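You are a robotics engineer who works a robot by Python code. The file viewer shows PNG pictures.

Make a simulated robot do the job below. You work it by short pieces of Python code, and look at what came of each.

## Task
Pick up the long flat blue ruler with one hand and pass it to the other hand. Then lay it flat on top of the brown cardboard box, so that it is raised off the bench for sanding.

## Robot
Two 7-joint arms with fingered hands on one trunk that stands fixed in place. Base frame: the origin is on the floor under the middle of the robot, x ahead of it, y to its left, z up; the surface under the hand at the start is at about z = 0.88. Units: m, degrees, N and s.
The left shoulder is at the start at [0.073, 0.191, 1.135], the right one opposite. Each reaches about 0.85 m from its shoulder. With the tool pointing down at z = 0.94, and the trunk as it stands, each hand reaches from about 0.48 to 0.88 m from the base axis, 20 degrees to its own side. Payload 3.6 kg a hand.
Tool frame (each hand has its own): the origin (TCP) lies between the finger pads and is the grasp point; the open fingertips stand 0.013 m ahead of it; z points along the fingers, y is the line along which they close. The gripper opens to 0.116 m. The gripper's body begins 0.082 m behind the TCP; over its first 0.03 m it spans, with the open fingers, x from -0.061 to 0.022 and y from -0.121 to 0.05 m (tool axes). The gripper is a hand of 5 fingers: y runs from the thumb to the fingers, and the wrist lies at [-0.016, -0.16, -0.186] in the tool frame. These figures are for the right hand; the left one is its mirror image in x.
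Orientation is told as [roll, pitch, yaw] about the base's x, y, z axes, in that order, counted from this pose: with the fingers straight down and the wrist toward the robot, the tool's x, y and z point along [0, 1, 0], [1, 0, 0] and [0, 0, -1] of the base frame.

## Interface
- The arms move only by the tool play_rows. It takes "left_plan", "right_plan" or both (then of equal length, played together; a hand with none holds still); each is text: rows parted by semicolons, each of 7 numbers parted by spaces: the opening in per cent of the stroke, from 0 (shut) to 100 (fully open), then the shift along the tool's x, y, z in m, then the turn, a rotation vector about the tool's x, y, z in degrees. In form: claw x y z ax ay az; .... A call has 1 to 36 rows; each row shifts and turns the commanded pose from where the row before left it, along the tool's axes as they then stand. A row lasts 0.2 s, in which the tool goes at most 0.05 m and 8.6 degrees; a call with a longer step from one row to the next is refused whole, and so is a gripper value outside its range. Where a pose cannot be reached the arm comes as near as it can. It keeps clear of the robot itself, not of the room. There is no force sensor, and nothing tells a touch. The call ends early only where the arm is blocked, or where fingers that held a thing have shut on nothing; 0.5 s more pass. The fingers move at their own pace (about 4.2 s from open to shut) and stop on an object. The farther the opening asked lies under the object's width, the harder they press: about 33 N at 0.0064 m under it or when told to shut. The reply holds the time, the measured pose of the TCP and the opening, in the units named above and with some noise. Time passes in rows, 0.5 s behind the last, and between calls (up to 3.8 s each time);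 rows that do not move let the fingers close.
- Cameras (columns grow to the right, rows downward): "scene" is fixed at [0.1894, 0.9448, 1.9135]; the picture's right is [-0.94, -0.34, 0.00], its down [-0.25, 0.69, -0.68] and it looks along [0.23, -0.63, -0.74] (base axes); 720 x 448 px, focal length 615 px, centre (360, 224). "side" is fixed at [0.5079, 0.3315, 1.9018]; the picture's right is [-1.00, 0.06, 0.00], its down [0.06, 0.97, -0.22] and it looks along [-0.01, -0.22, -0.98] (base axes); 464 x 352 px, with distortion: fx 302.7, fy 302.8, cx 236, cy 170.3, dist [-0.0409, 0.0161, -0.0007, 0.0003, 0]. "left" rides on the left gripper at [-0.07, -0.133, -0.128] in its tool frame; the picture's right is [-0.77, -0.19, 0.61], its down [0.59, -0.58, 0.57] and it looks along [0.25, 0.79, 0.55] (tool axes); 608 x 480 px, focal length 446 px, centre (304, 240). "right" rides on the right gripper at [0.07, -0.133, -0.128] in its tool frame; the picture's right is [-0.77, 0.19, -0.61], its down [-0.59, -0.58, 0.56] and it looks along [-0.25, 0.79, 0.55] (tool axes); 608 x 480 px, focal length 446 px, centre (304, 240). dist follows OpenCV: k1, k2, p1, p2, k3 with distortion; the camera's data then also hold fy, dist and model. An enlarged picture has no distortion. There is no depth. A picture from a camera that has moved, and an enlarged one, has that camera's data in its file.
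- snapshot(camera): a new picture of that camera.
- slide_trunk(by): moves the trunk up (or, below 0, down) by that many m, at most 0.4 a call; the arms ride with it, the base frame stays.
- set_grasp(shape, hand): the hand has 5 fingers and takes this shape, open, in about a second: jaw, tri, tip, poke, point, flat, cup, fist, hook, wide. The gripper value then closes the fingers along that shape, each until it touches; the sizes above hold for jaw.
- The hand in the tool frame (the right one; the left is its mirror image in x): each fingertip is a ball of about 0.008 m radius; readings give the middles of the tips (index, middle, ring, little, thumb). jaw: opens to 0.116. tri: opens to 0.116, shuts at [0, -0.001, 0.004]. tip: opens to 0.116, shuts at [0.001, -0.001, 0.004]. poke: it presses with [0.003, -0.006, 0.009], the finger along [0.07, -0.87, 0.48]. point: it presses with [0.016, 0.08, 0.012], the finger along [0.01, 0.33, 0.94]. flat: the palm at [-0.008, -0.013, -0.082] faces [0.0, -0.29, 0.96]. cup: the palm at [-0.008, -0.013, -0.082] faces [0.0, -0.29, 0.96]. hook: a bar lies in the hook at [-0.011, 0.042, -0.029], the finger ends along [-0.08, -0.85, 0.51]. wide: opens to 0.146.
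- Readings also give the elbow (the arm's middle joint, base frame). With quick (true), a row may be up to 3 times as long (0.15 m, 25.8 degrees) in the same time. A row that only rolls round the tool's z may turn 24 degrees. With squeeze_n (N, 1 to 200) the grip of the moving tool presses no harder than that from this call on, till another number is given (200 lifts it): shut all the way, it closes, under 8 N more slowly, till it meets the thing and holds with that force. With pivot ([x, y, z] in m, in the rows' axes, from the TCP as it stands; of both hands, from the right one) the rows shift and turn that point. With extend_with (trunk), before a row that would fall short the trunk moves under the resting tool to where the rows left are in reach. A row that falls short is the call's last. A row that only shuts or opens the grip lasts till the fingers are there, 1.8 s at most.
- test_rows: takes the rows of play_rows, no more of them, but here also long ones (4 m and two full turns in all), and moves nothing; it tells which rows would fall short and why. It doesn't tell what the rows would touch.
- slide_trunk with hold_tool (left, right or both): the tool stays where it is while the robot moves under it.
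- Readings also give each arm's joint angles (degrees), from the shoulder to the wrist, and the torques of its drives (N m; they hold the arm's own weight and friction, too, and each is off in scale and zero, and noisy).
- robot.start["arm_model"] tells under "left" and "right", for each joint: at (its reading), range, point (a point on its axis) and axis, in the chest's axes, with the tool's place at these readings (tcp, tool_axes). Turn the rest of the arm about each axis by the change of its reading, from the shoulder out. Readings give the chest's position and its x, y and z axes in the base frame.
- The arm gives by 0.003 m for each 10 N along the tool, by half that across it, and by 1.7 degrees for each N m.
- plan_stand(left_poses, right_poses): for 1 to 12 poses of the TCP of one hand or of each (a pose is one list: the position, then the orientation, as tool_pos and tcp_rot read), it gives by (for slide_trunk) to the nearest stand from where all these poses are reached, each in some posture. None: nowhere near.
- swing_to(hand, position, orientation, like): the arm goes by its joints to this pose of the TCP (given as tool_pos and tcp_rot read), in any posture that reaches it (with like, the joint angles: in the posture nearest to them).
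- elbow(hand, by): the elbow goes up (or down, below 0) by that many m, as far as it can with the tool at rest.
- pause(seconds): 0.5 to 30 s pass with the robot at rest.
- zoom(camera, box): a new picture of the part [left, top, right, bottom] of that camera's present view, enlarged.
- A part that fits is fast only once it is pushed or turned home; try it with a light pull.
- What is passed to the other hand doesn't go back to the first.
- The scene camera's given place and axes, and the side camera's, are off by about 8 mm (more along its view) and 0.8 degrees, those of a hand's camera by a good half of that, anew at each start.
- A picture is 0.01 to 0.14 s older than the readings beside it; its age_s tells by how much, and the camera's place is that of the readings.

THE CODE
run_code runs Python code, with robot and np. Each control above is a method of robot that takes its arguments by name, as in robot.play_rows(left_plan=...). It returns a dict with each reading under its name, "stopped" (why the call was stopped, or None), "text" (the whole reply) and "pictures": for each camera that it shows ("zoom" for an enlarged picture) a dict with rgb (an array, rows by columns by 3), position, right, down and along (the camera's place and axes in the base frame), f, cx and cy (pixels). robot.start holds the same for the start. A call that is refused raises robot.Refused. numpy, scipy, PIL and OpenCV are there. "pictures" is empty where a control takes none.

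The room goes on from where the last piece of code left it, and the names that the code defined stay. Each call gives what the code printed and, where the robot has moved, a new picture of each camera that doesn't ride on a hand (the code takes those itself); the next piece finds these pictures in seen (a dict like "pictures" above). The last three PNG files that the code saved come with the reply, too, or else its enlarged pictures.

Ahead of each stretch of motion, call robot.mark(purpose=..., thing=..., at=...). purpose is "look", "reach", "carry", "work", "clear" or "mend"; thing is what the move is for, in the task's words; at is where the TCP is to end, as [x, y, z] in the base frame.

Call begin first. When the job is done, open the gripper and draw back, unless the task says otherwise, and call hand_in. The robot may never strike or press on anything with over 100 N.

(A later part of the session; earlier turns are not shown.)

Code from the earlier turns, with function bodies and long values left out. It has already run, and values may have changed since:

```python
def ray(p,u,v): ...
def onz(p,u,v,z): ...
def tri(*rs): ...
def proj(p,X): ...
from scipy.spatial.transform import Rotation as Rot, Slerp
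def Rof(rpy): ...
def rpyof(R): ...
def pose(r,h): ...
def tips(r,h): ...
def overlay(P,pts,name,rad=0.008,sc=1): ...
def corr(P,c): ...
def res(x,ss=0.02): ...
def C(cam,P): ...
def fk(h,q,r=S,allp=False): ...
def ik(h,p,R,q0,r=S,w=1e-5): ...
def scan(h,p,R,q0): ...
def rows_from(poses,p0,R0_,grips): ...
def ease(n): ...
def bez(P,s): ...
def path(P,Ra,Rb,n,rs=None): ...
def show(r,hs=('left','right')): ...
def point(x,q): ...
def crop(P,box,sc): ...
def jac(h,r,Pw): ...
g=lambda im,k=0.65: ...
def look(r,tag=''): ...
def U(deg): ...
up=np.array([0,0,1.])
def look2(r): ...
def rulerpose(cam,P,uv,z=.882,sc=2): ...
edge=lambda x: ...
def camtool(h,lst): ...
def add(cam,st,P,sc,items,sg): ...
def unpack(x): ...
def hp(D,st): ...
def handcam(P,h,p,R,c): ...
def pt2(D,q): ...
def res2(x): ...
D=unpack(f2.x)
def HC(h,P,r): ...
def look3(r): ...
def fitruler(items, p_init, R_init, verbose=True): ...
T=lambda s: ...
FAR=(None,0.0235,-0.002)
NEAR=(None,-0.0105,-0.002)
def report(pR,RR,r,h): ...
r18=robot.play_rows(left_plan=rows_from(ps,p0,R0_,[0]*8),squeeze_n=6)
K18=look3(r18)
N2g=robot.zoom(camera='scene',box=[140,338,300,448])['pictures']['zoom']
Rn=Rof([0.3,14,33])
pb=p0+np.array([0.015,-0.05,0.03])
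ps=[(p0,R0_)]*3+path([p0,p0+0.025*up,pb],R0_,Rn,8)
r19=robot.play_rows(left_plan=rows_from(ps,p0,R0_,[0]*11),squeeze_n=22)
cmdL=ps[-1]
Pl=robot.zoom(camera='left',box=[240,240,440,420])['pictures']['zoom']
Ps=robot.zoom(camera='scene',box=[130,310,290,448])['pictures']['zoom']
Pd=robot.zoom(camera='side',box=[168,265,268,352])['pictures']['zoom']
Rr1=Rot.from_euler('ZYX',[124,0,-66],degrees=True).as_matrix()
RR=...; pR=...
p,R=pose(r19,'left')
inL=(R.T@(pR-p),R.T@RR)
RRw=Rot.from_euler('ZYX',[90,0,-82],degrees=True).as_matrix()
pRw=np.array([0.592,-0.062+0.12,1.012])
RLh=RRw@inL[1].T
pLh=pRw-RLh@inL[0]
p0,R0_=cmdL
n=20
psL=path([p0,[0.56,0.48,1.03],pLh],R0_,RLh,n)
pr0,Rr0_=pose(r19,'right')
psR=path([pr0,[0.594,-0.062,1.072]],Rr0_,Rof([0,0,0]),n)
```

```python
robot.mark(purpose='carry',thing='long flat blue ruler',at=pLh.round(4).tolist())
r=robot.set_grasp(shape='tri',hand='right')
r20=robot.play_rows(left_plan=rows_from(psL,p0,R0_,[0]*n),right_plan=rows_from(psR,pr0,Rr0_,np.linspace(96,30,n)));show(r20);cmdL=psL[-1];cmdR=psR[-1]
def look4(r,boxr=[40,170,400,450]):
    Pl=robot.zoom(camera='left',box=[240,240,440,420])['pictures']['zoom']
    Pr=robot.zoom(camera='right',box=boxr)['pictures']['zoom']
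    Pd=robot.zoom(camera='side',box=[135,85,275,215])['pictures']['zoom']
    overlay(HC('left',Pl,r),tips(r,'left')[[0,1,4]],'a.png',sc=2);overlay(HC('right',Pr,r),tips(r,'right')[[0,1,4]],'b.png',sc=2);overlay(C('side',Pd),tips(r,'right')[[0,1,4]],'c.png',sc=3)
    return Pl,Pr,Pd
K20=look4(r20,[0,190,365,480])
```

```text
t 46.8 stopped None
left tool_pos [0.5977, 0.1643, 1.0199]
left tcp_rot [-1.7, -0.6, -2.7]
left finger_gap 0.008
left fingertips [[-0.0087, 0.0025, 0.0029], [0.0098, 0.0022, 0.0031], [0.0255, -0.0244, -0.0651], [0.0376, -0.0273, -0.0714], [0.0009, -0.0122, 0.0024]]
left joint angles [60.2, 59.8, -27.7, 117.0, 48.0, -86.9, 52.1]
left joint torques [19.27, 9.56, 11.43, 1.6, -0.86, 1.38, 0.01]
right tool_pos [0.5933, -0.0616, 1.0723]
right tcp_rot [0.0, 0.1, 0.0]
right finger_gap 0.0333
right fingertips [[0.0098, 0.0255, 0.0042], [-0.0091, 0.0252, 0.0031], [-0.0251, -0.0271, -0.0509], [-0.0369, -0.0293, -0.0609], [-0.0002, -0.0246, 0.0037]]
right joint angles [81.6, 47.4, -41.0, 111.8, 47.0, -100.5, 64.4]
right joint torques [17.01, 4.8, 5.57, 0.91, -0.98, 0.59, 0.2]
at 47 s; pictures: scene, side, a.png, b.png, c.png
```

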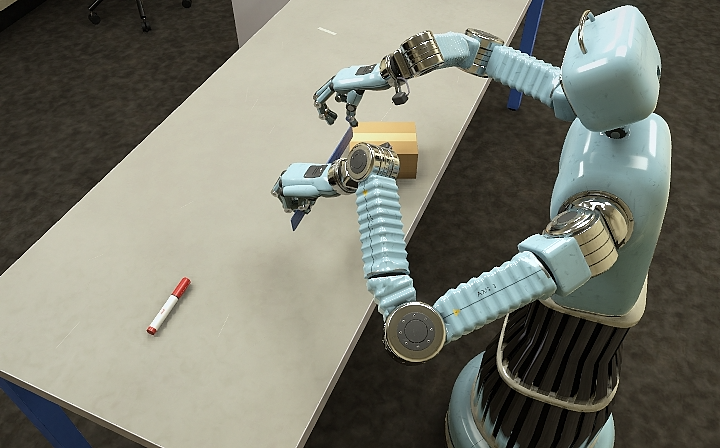

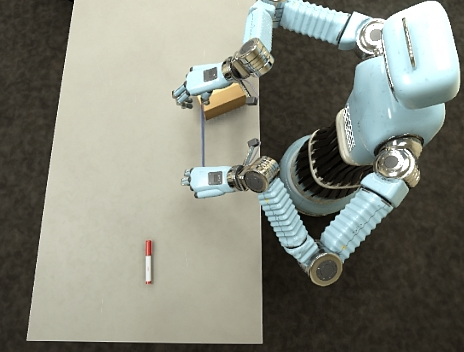

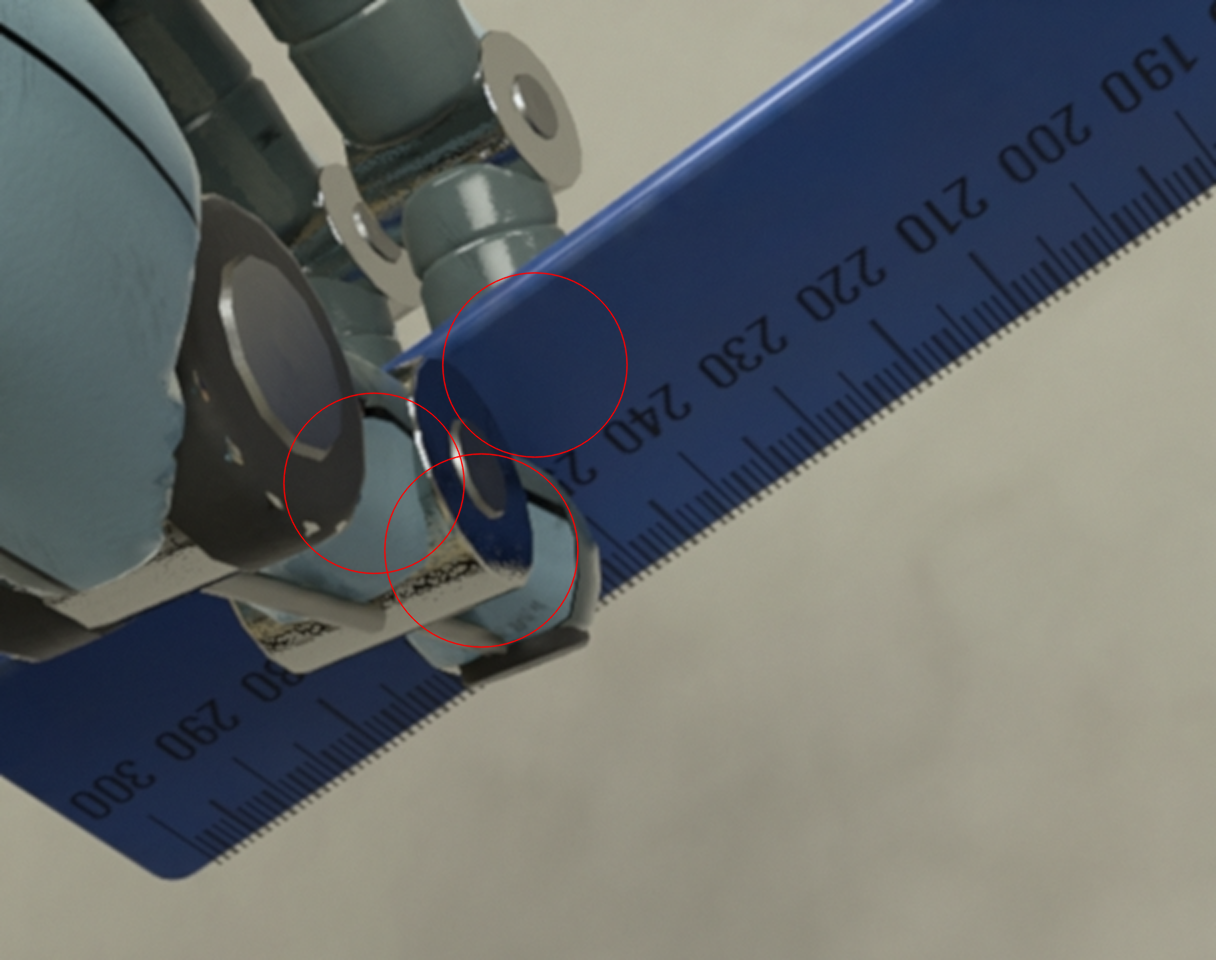

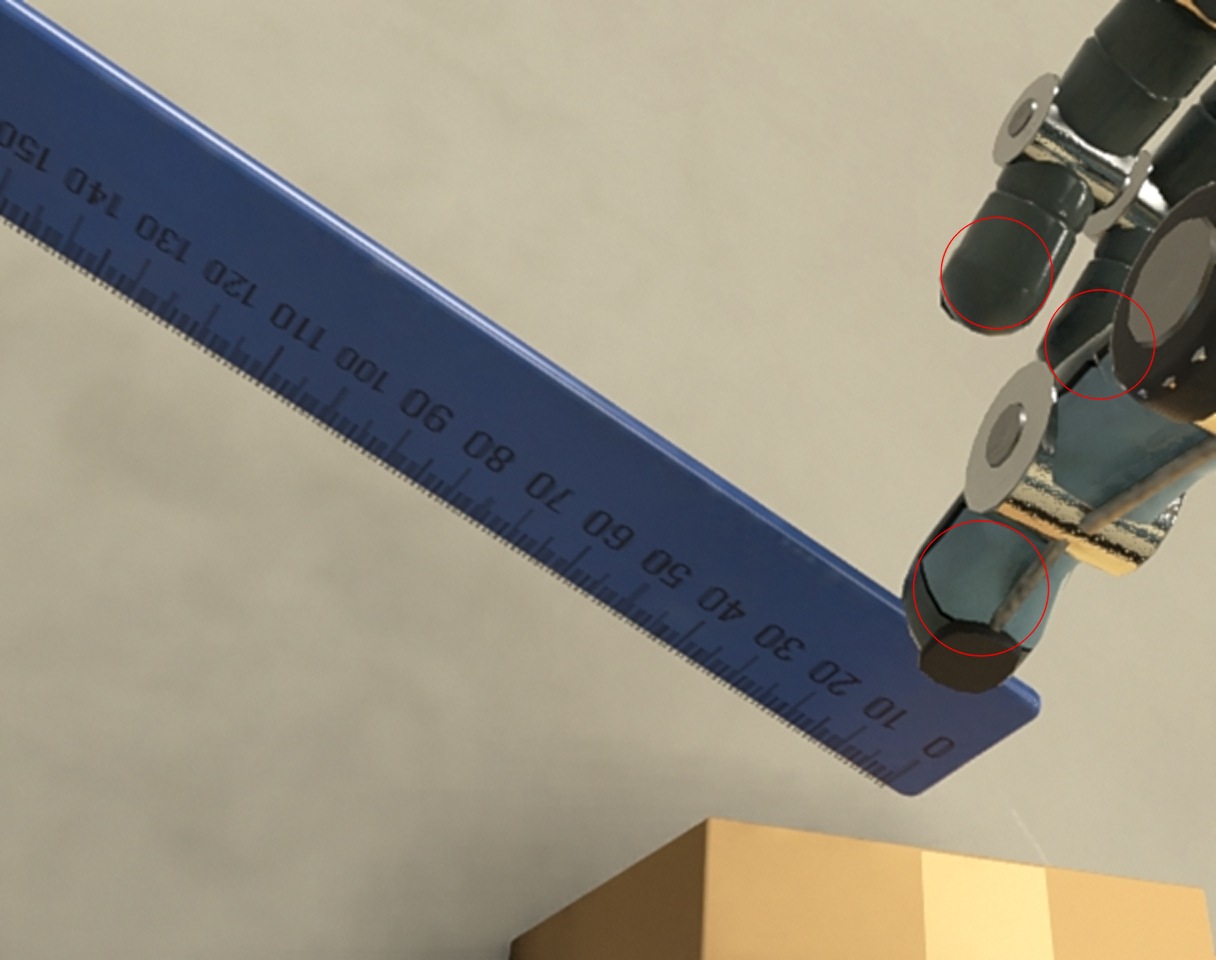

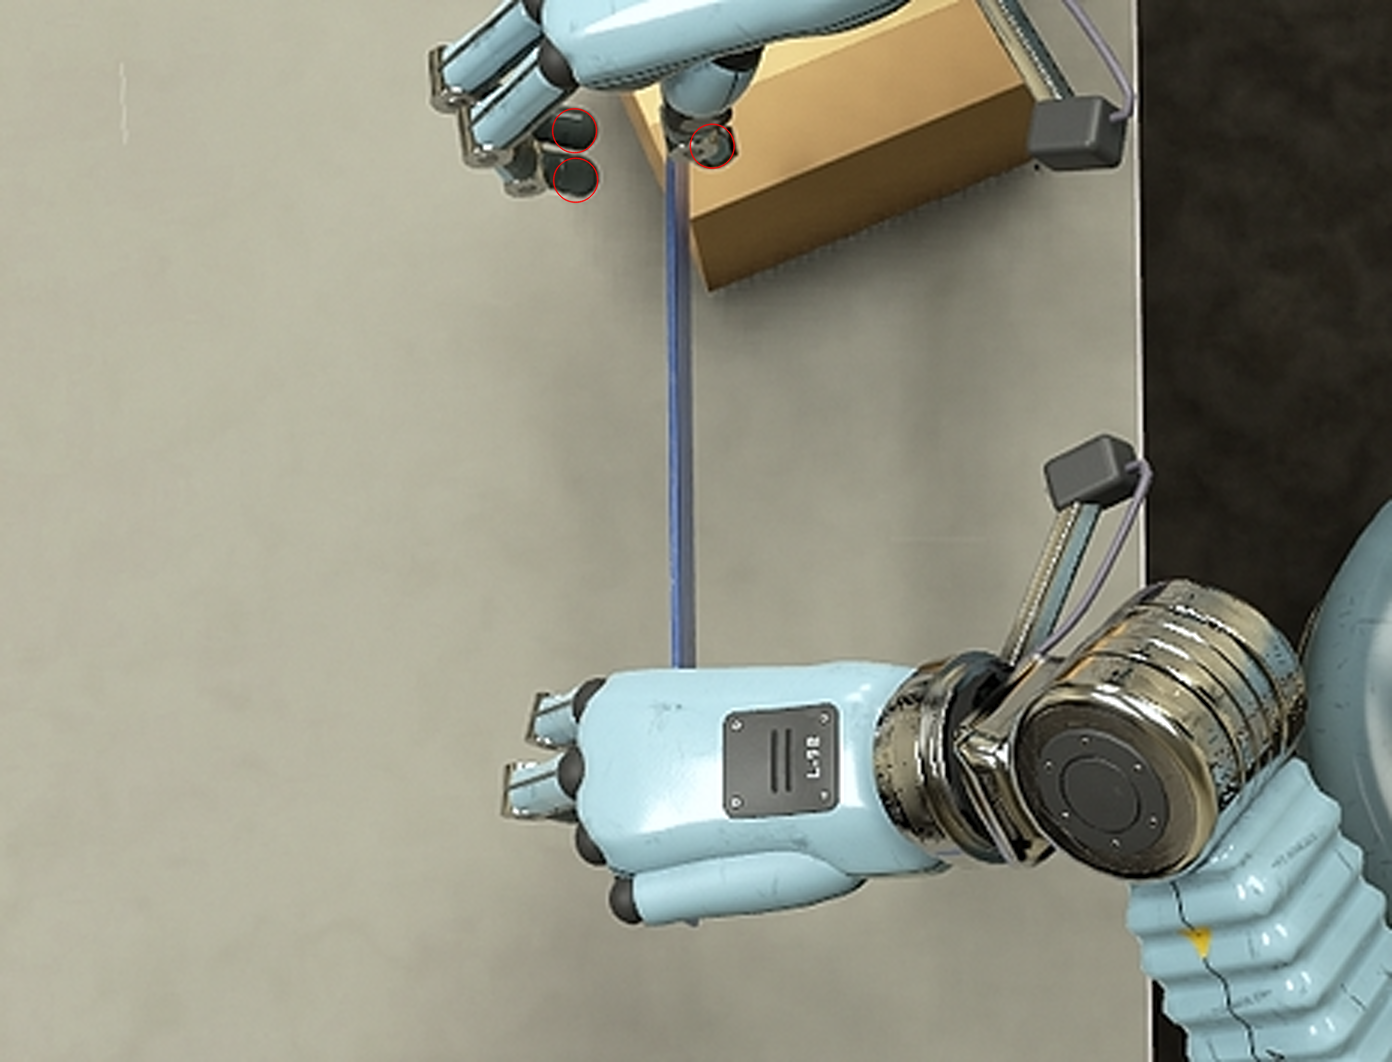

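```python
Pl,Pr,Pd=K20
pR,RR=fitruler([(HC('left',Pl,r20),2,3,[(T(190),1178,112),(T(240),680,453),(T(300),150,815),((300,-0.0095,-0.0005),218,860),((None,0.0235,-0.003),890,0),((None,0.0235,-0.003),384,364)]),
 (HC('right',Pr,r20),2,1.5,[(T(0),914,760),(T(50),646,594),(T(100),339,397),(T(140),78,214),((None,0.0235,-0.003),22,0),((None,0.0235,-0.003),900,597),((0,-0.0095,-0.0005),885,785)]),
 (C('side',Pd),3,.7,[((None,0.0235,-0.004),666,170),((None,0.0235,-0.004),672,660),((None,-0.0095,0),695,660),((None,-0.0095,0),691,300)])],pRw,RRw)
report(pR,RR,r20,'left');report(pR,RR,r20,'right')
print(pR+RR@[-0.12,0,0])
for q in [('b',1,1,1),('b',1,1,0),('b',1,-1,1)]: print(q,2*proj(HC('right',Pr,r20),pt2(D,q)),3*proj(C('side',Pd),pt2(D,q)),pt2(D,q))
```

```text
res [-0.6  1.6 -0.7  1.2 -0.5  0.7 -0.5  0.2  1.1  0.8  0.7  1.8 -0.  -2.4
  2.7 -2.5  2.2  0.7 -0.5  1.4 -1.3  0.9  0.4 -1.2  0.8  1.4] sd [0.0003 0.0002 0.0004 0.014  0.0029 0.0032]
centre [0.5896 0.0599 1.0155] ZYX [ 88.0943   0.8061 -85.3308]
tips: s, from ticked edge, normal
 [[245.8  20.7  -6.8]
 [264.3  20.2  -6.8]
 [255.6  19.7   7.8]]
centre [0.5896 0.0599 1.0155] ZYX [ 88.0943   0.8061 -85.3308]
tips: s, from ticked edge, normal
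 [[ 38.6  70.5 -28.6]
 [ 19.7  71.4 -28.9]
 [ 27.   66.9  21. ]]
[ 0.5856 -0.06    1.0172]
('b', 1, 1, 1) [711.8562 817.1048] [689.7674 218.2313] [ 0.5872 -0.0824  0.9586]
('b', 1, 1, 0) [514.3343 940.455 ] [708.4924 291.9774] [ 0.5872 -0.0824  0.8781]
('b', 1, -1, 1) [1202.8573  890.0219] [581.7494 -23.9282] [ 0.6282 -0.1937  0.9586]
at 47 s; pictures: none, as the robot has not moved
```

```python
p0,R0_=cmdR
GR=np.array([0.5868,-0.060,1.021]);RGR=Rof([0,0,-2])
ps=path([p0,[GR[0],GR[1],1.05],[GR[0],GR[1],1.04],GR],R0_,RGR,8);ps+=[ps[-1]]*4
robot.mark(purpose='reach',thing='long flat blue ruler',at=GR.round(4).tolist())
r21=robot.play_rows(right_plan=rows_from(ps,p0,R0_,[30,30,27,24,21,18,15,15,15,0,0,0]),squeeze_n=22);show(r21);cmdR=ps[-1]
K21=look4(r21,[128,220,368,420])
```

```text
t 50.6 stopped None
left tool_pos [0.5972, 0.1638, 1.0202]
left tcp_rot [-1.8, -0.3, -2.7]
left finger_gap 0.008
left fingertips [[-0.0087, 0.0025, 0.0029], [0.0098, 0.0022, 0.0031], [0.0255, -0.0244, -0.0651], [0.0376, -0.0273, -0.0714], [0.0009, -0.0123, 0.0043]]
left joint angles [60.3, 59.8, -27.7, 117.0, 48.2, -87.1, 52.2]
left joint torques [20.2, 9.0, 11.18, 1.21, -1.01, 1.27, -0.01]
right tool_pos [0.5871, -0.0607, 1.0199]
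right tcp_rot [0.1, 0.0, -1.9]
right finger_gap 0.0114
right fingertips [[0.0072, 0.0048, 0.0037], [-0.0095, 0.0048, 0.0039], [-0.0256, -0.0279, -0.0617], [-0.0383, -0.0297, -0.0696], [0.0001, -0.0083, 0.0001]]
right joint angles [76.1, 46.3, -44.3, 115.7, 40.9, -100.0, 69.3]
right joint torques [15.82, 4.79, 4.96, 1.35, -0.93, 0.48, 0.17]
at 51 s; pictures: scene, side, a.png, b.png, c.png
```

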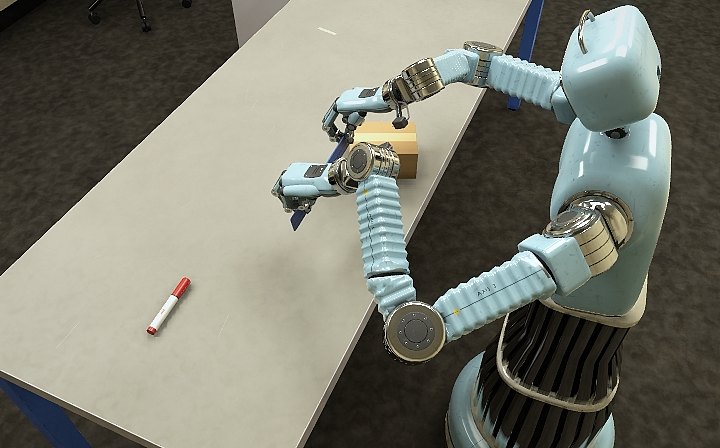

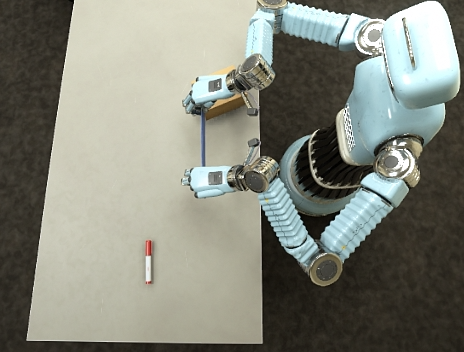

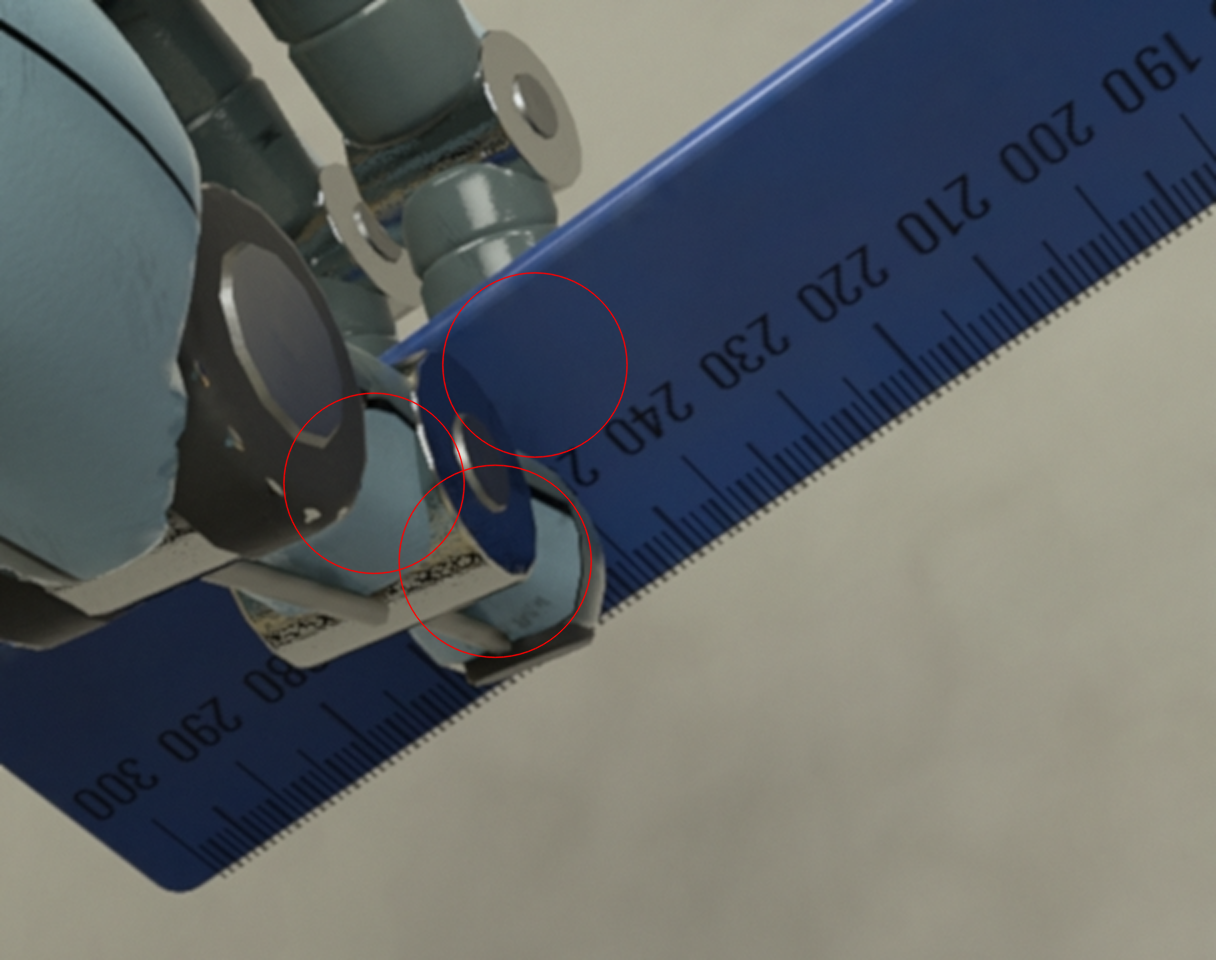

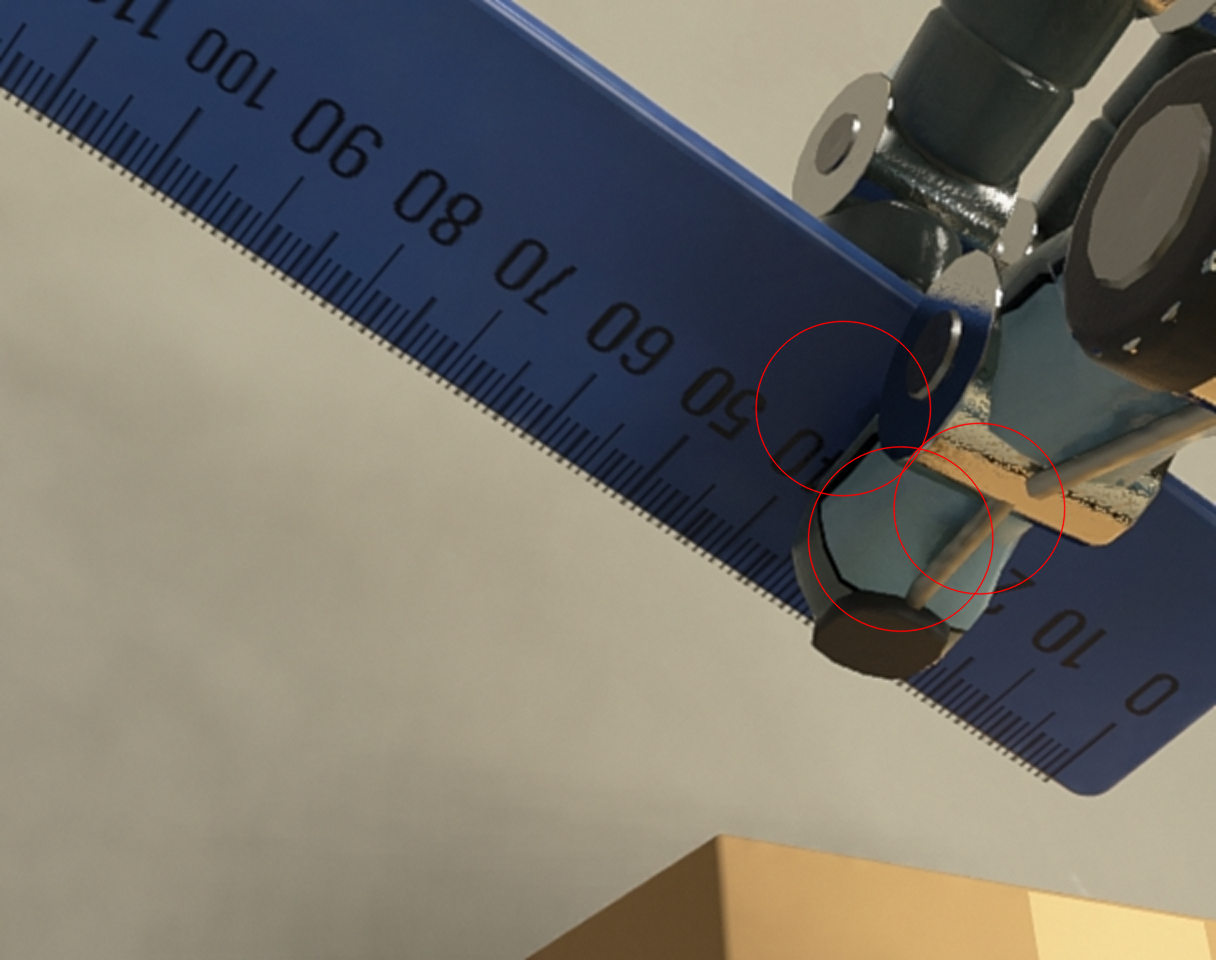

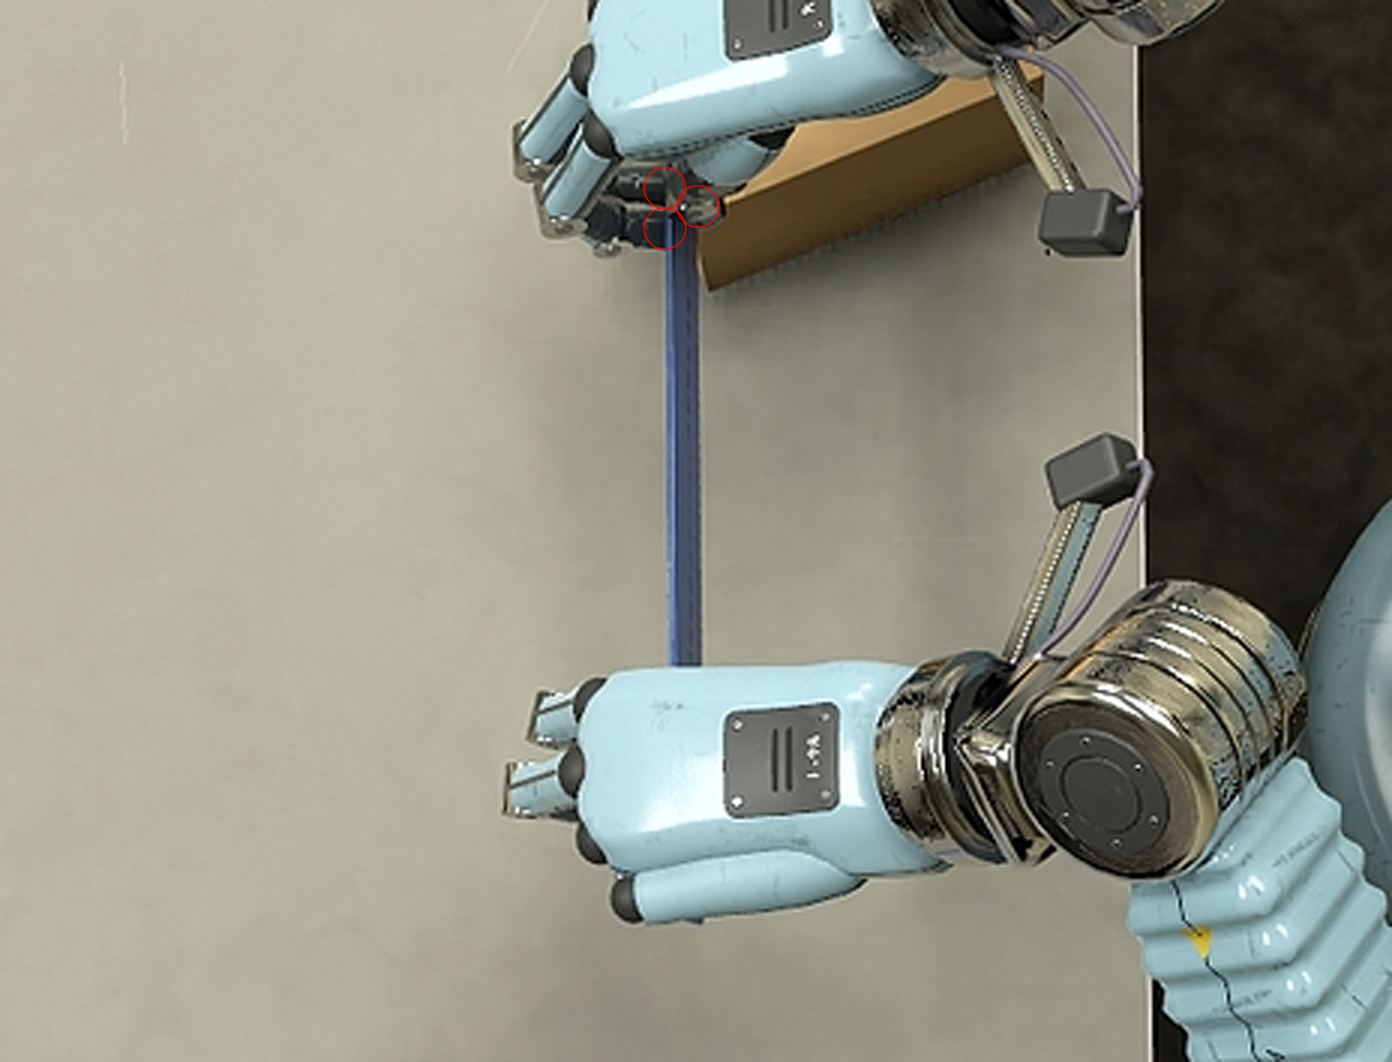

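```python
Pl,Pr,Pd=K21
pR,RR=fitruler([(HC('left',Pl,r21),2,3,[(T(190),1182,115),(T(240),684,457),(T(300),156,821),((300,-0.0095,-0.0005),225,874),((None,0.0235,-0.003),870,0),((None,0.0235,-0.003),380,358)]),
 (HC('right',Pr,r21),2,1.5,[(T(0),1113,725),(T(50),686,437),(T(100),200,108),((None,0.0235,-0.003),512,0),((None,0.0235,-0.003),920,295),((0,-0.0095,-0.0005),1047,779)]),
 (C('side',Pd),3,.7,[((None,0.0235,-0.004),665,260),((None,0.0235,-0.004),670,660),((None,-0.0095,0),701,660),((None,-0.0095,0),698,300)])],pRw,RRw)
report(pR,RR,r21,'right')
t=(tips(r21,'right')[[0,1,4]]-pR)@RR*1000
if np.all(np.abs(t[:,1])<7):
    robot.mark(purpose='clear',thing='long flat blue ruler',at=cmdL[0].round(4).tolist())
    r22=robot.play_rows(left_plan='28 0 0 0 0 0 0');show(r22)
    K22=look4(r22,[128,220,368,420])
```

```text
res [ 0.7  0.4  0.1  0.2 -0.7 -0.1 -0.7 -0.5  1.2  0.4  0.3  0.7  0.1 -0.1
  0.2 -0.5  0.2  0.2  0.1 -0.5 -0.6 -1.5  0.6  0.2] sd [0.0003 0.0002 0.0003 0.0145 0.0027 0.0022]
centre [0.589  0.0584 1.0161] ZYX [ 88.2397   0.8456 -79.6883]
tips: s, from ticked edge, normal
 [[38.1 16.6 -6.7]
 [21.4 16.1 -6.8]
 [30.9 17.7  6.8]]
t 52.3 stopped None
left tool_pos [0.5973, 0.1639, 1.0204]
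left tcp_rot [-1.9, -0.6, -2.7]
left finger_gap 0.0329
left fingertips [[-0.0096, 0.0238, 0.0048], [0.0102, 0.0238, 0.0039], [0.0257, -0.0261, -0.0519], [0.0373, -0.0287, -0.0601], [-0.0004, -0.0251, 0.0046]]
left joint angles [60.2, 59.9, -27.7, 117.1, 48.1, -87.0, 52.3]
left joint torques [19.77, 8.98, 10.96, 1.45, -0.97, 1.22, -0.02]
right tool_pos [0.587, -0.0607, 1.0197]
right tcp_rot [0.0, 0.1, -2.1]
right finger_gap 0.0093
right fingertips [[0.0072, 0.0048, 0.0037], [-0.0091, 0.005, 0.0044], [-0.0258, -0.0251, -0.0648], [-0.0383, -0.0261, -0.0718], [-0.0003, -0.0091, 0.0021]]
right joint angles [76.2, 46.2, -44.3, 115.6, 41.0, -100.1, 69.2]
right joint torques [16.74, 4.4, 5.24, 1.67, -1.06, 0.68, 0.18]
at 52 s; pictures: scene, side, a.png, b.png, c.png
```

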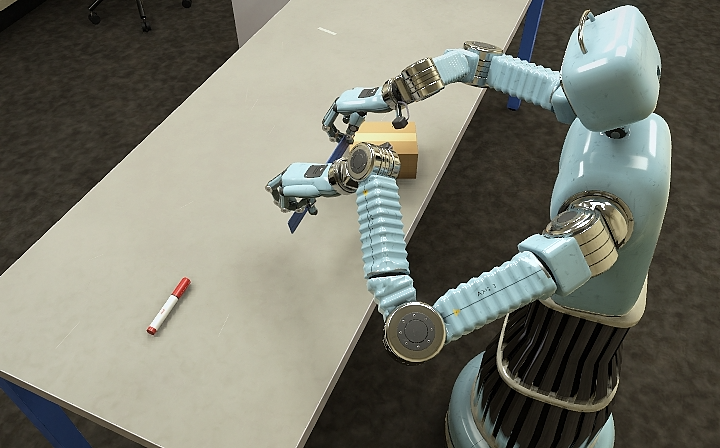

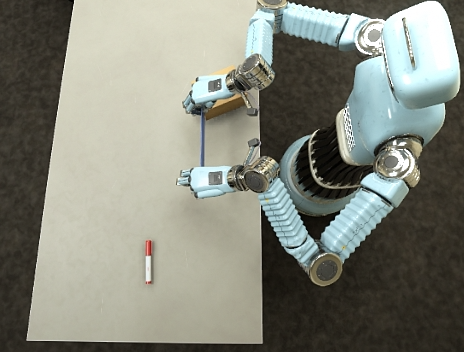

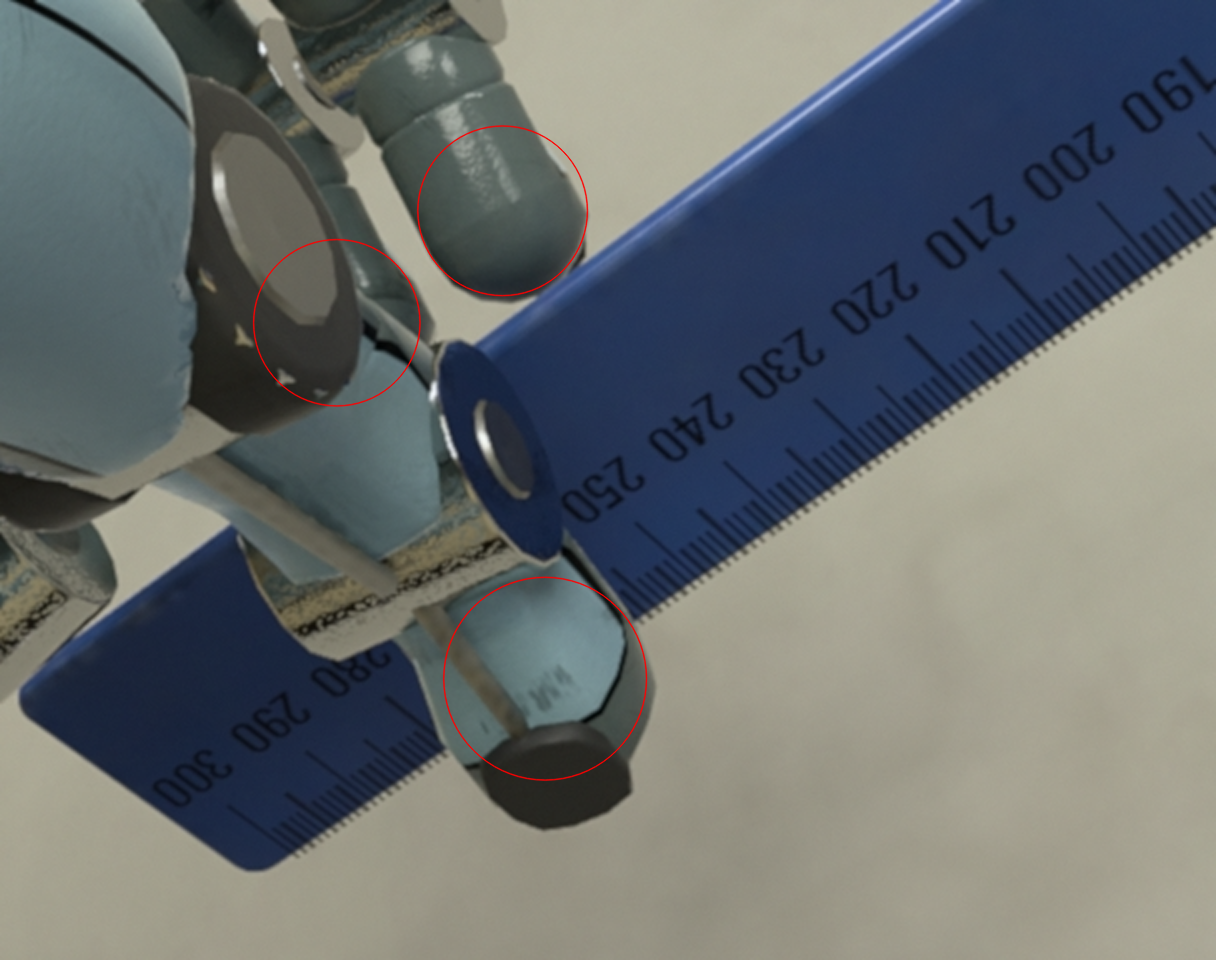

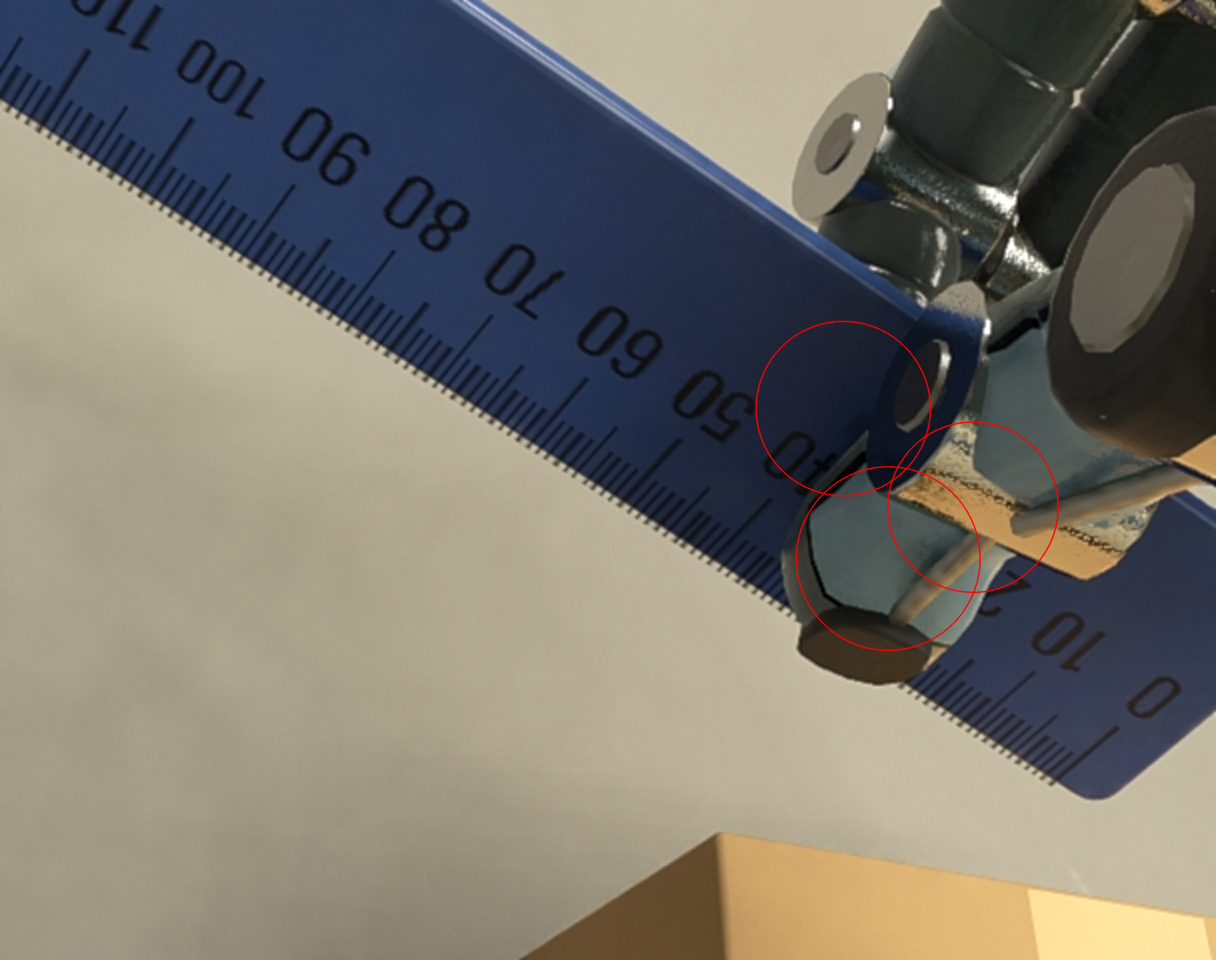

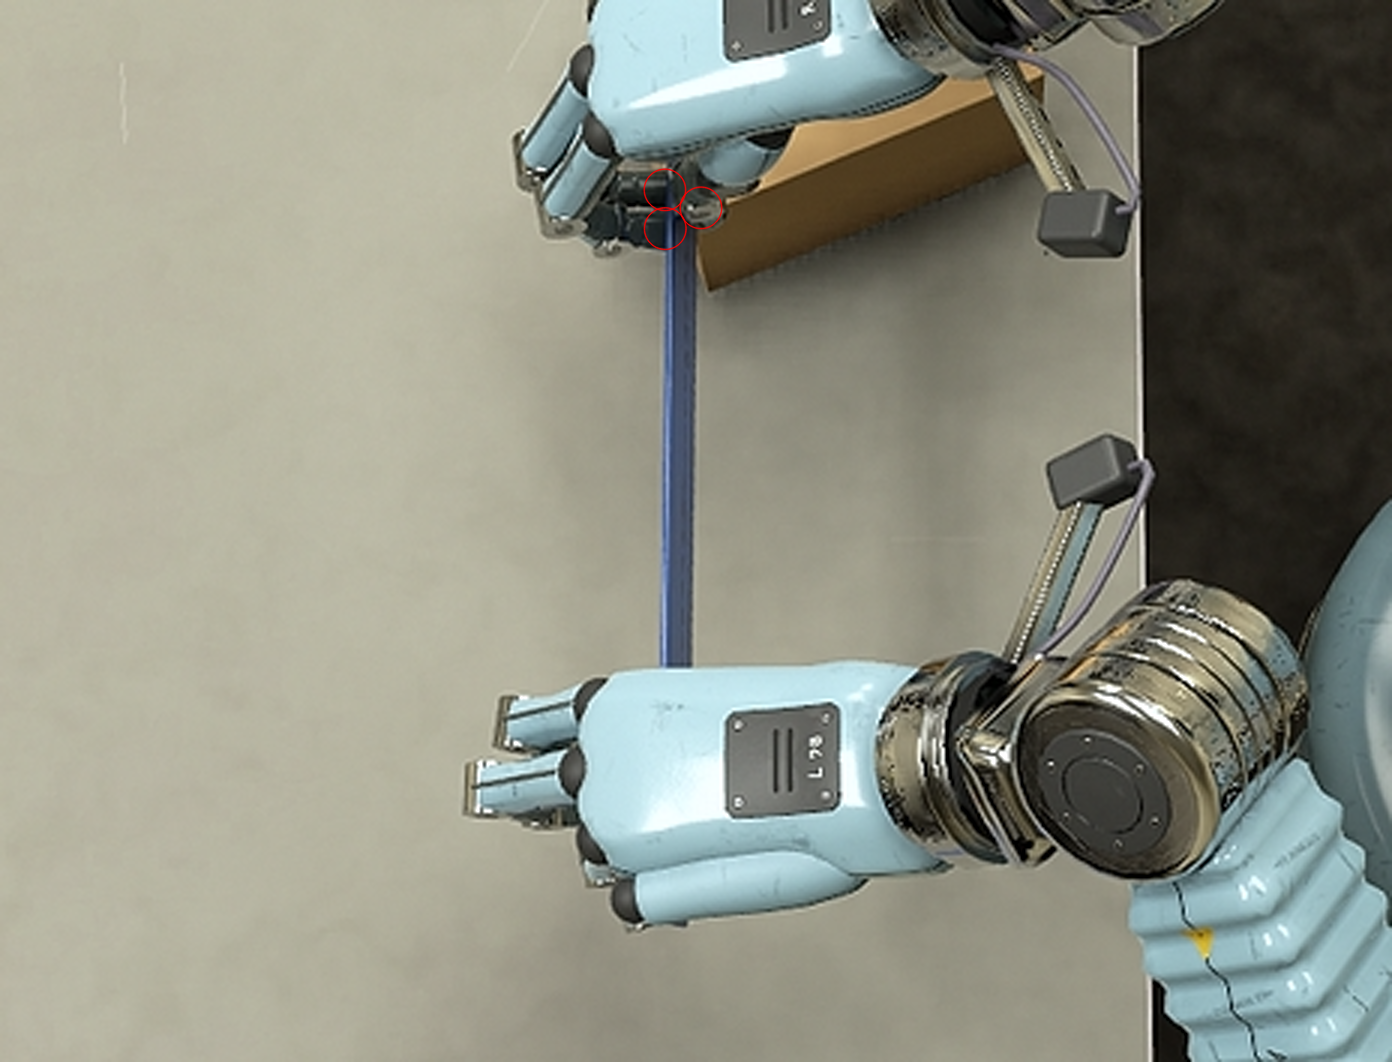

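```python
Pl,Pr,Pd=K22
pR,RR=fitruler([(HC('left',Pl,r22),2,3,[(T(200),1098,202),(T(240),725,461),(T(300),230,806),((300,-0.0095,-0.0005),297,855),((None,0.0235,-0.003),940,0),((None,0.0235,-0.003),30,672)]),
 (HC('right',Pr,r22),2,1.5,[(T(0),1116,727),(T(50),679,440),(T(100),192,119),((None,0.0235,-0.003),476,0),((None,0.0235,-0.003),920,306),((0,-0.0095,-0.0005),1052,783)]),
 (C('side',Pd),3,.7,[((None,0.0235,-0.004),663,260),((None,0.0235,-0.004),660,660),((None,-0.0095,0),692,660),((None,-0.0095,0),696,300)])],pRw,RRw)
report(pR,RR,r22,'right')
p,R=pose(r22,'right');inR=(R.T@(pR-p),R.T@RR);print(inR)
bx=D['box'];byaw=np.degrees(bx[2]);btop=0.9586
RRb=Rot.from_euler('z',byaw,degrees=True).as_matrix();pRb=np.array([bx[0],bx[1],btop+0.002])
RP=RRb@inR[1].T;PP=pRb-RP@inR[0];print(PP,rpyof(RP))
pre=PP+0.028*up-0.003*U(byaw)
handpts=np.array([[x,y,z] for x in (0.025,-0.025) for y,z in [(0,0.013),(0.035,0.008),(0.063,-0.03),(0.063,-0.045),(0.04,-0.1)]]+[[-0.061,0.02,-0.016],[-0.061,-0.02,-0.02],[-0.061,0.03,-0.09],[0.024,-0.03,0]])
def boxclear(P):
    q=(P-[bx[0],bx[1],btop-0.04])@RRb;return np.linalg.norm(np.maximum(np.abs(q)-[0.08,0.06,0.04],0),axis=1).min()
rulpts=np.array([[x,y,0] for x in np.linspace(-.156,.156,14) for y in (-.017,.017)])
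p0,R0_=cmdR;n=24
def rpath(mid,n,rs):
    out=[]
    for s in rs:
        a_=Slerp([0,1],Rot.from_matrix([R0_,mid]))(s);b_=Slerp([0,1],Rot.from_matrix([mid,RP]))(s)
        out.append(Slerp([0,1],Rot.concatenate([a_,b_]))(s).as_matrix())
    return out
Rgeo=Slerp([0,1],Rot.from_matrix([R0_,RP]))(0.5).as_matrix()
cands={}
for lift in (0,30,50):
    axl=np.cross(Rgeo[:,0],up);axl/=np.linalg.norm(axl)
    mid=Rot.from_rotvec(axl*lift,degrees=True).as_matrix()@Rgeo
    rs=np.r_[ease(n-2),1,1]
    Ps=[bez([p0,[0.53,-0.09,1.05],[pre[0]-0.012,pre[1]-0.002,1.075],pre],s) for s in ease(n)]
    psR=list(zip(Ps,rpath(mid,n,rs)));cands[lift]=psR
    q=np.array(r22['right_joint angles']);js=[]
    for p_,R_ in psR:
        q,e=ik('right',p_,R_,q,r22);js.append(q)
    print(lift,'hand',min(boxclear(handpts@R_.T+p_) for p_,R_ in psR).round(4),'ruler',min(boxclear((rulpts@inR[1].T+inR[0])@R_.T+p_) for p_,R_ in psR).round(4),np.min(js,0).round(0),np.max(js,0).round(0))
    print(robot.test_rows(right_plan=rows_from(psR,p0,R0_,[0]*n))['text'][:500])
```

```text
res [ 1.   0.6  0.3  0.6 -0.4  0.1 -0.5 -0.5  1.1 -0.1 -0.   1.   0.   0.
  0.3 -0.5 -0.7  0.3 -0.1 -0.8  0.1 -1.1  0.1  0.2] sd [0.0003 0.0002 0.0003 0.0142 0.0028 0.0024]
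centre [0.592  0.0583 1.0106] ZYX [ 86.7706   3.1083 -80.5937]
tips: s, from ticked edge, normal
 [[38.  17.4 -6.4]
 [21.8 15.9 -7.2]
 [30.2 16.3  7.4]]
(array([0.1191, 0.0006, 0.0091]), array([[ 0.9983, -0.0503,  0.0283],
       [ 0.0198, -0.1627, -0.9865],
       [ 0.0542,  0.9854, -0.1615]]))
[ 0.4215 -0.2097  0.9593] [  9.9427  80.5647 -62.8656]
0 hand 0.0116 ruler 0.03 [  36.   46.  -44.  104.   41. -115.   69.] [  76.   66.   -1.  116.  109. -100.  115.]
every row is in reach
right fingertips at the last pose, as now bent (base frame): [[0.426, -0.205, 0.982], [0.409, -0.21, 0.982], [0.411, -0.276, 1.022], [0.401, -0.286, 1.024], [0.417, -0.207, 0.996]]
30 hand 0.0101 ruler 0.03 [  36.   46.  -44.  104.   41. -114.   70.] [  76.   62.    6.  120.  107. -100.  116.]
every row is in reach
right fingertips at the last pose, as now bent (base frame): [[0.426, -0.205, 0.982], [0.409, -0.21, 0.982], [0.411, -0.276, 1.022], [0.401, -0.286, 1.024], [0.417, -0.207, 0.996]]
50 hand 0.0092 ruler 0.03 [  35.   47.  -44.  104.   41. -111.   70.] [ 76.  65.   9. 125. 108. -91. 115.]
every row is in reach
right fingertips at the last pose, as now bent (base frame): [[0.425, -0.205, 0.982], [0.409, -0.21, 0.982], [0.411, -0.276, 1.022], [0.401, -0.286, 1.024], [0.417, -0.207, 0.996]]
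at 52 s; pictures: scene, side
```

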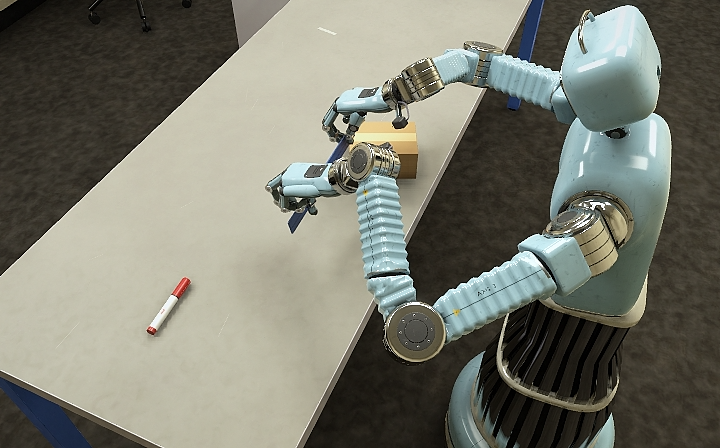

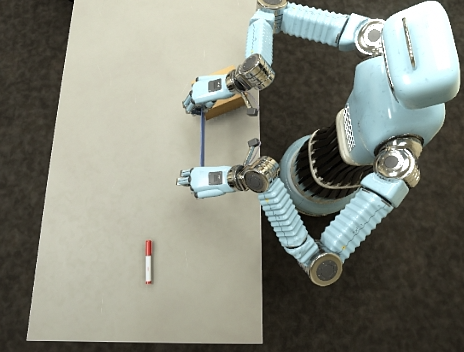

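```python
p0,R0_=cmdR;n=24
pre=PP+0.035*up-0.004*U(byaw)
mid=Rot.from_rotvec(axl*15,degrees=True).as_matrix()@Rgeo
Ps=[bez([p0,[0.54,-0.09,1.06],[pre[0]-0.014,pre[1]-0.002,1.09],pre],s) for s in ease(n)]
psR=list(zip(Ps,rpath(mid,n,np.r_[ease(n-2),1,1])))
print(np.round([boxclear(handpts@R_.T+p_) for p_,R_ in psR],3))
psR=[cmdR]*4+psR
pl0,Rl0=cmdL
psL=path([pl0,pl0+[0,0.04,0.045],[0.58,0.32,1.075]],Rl0,Rof([0,0,0]),14);psL+=[psL[-1]]*(len(psR)-14)
gl=np.minimum(100,28+4.8*np.arange(1,len(psL)+1))
LP=rows_from(psL,pl0,Rl0,gl);RPn=rows_from(psR,p0,R0_,[0]*len(psR))
t=robot.test_rows(left_plan=LP,right_plan=RPn);print(t['text'][:200])
if t['text'].startswith('every row is in reach'):
    robot.mark(purpose='carry',thing='long flat blue ruler',at=PP.round(4).tolist())
    r23=robot.play_rows(left_plan=LP,right_plan=RPn);show(r23);cmdR=psR[-1];cmdL=psL[-1];print(pre)
    def look5(r):
        Pr=robot.zoom(camera='right',box=[0,150,380,450])['pictures']['zoom']
        Ps=robot.zoom(camera='scene',box=[305,85,465,185])['pictures']['zoom']
        Pd=robot.zoom(camera='side',box=[165,50,275,134])['pictures']['zoom']
        overlay(Pr,[],'a.png',sc=2);overlay(Ps,[],'b.png',sc=2);overlay(Pd,[],'c.png',sc=3)
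        return Pr,Ps,Pd
    K23=look5(r23)
```

```text
[0.05  0.051 0.053 0.055 0.058 0.059 0.061 0.062 0.063 0.063 0.063 0.062
 0.059 0.052 0.045 0.045 0.035 0.023 0.016 0.017 0.019 0.019 0.018 0.017]
every row is in reach
left fingertips at the last pose, as now bent (base frame): [[0.605, 0.312, 1.071], [0.605, 0.331, 1.072], [0.555, 0.348, 1.128], [0.551, 0.359, 1.136], [0.556, 0.321, 1.072]]
ri
t 58.2 stopped None
left tool_pos [0.5801, 0.3213, 1.0765]
left tcp_rot [0.0, -0.2, -0.1]
left finger_gap 0.1162
left fingertips [[-0.0099, 0.066, 0.0046], [0.0098, 0.0663, 0.0049], [0.0263, -0.0258, -0.0498], [0.0373, -0.0287, -0.0601], [0.0, -0.0661, 0.0039]]
left joint angles [48.2, 79.8, -10.3, 109.4, 66.6, -78.3, 34.9]
left joint torques [16.14, 13.21, 11.37, 0.3, -0.66, 1.52, -0.02]
right tool_pos [0.418, -0.2102, 0.9948]
right tcp_rot [8.8, 80.6, -63.6]
right finger_gap 0.0108
right fingertips [[0.0089, 0.0061, 0.0036], [-0.0101, 0.0042, 0.0031], [-0.0258, -0.0251, -0.0648], [-0.0383, -0.0261, -0.0718], [0.0, -0.0091, 0.0008]]
right joint angles [39.4, 77.8, -14.0, 104.4, 117.5, -97.3, 108.8]
right joint torques [11.23, 10.03, 5.4, 1.06, 0.75, 0.43, 0.03]
[ 0.4178 -0.2111  0.9943]
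at 58 s; pictures: scene, side, a.png, b.png, c.png
```

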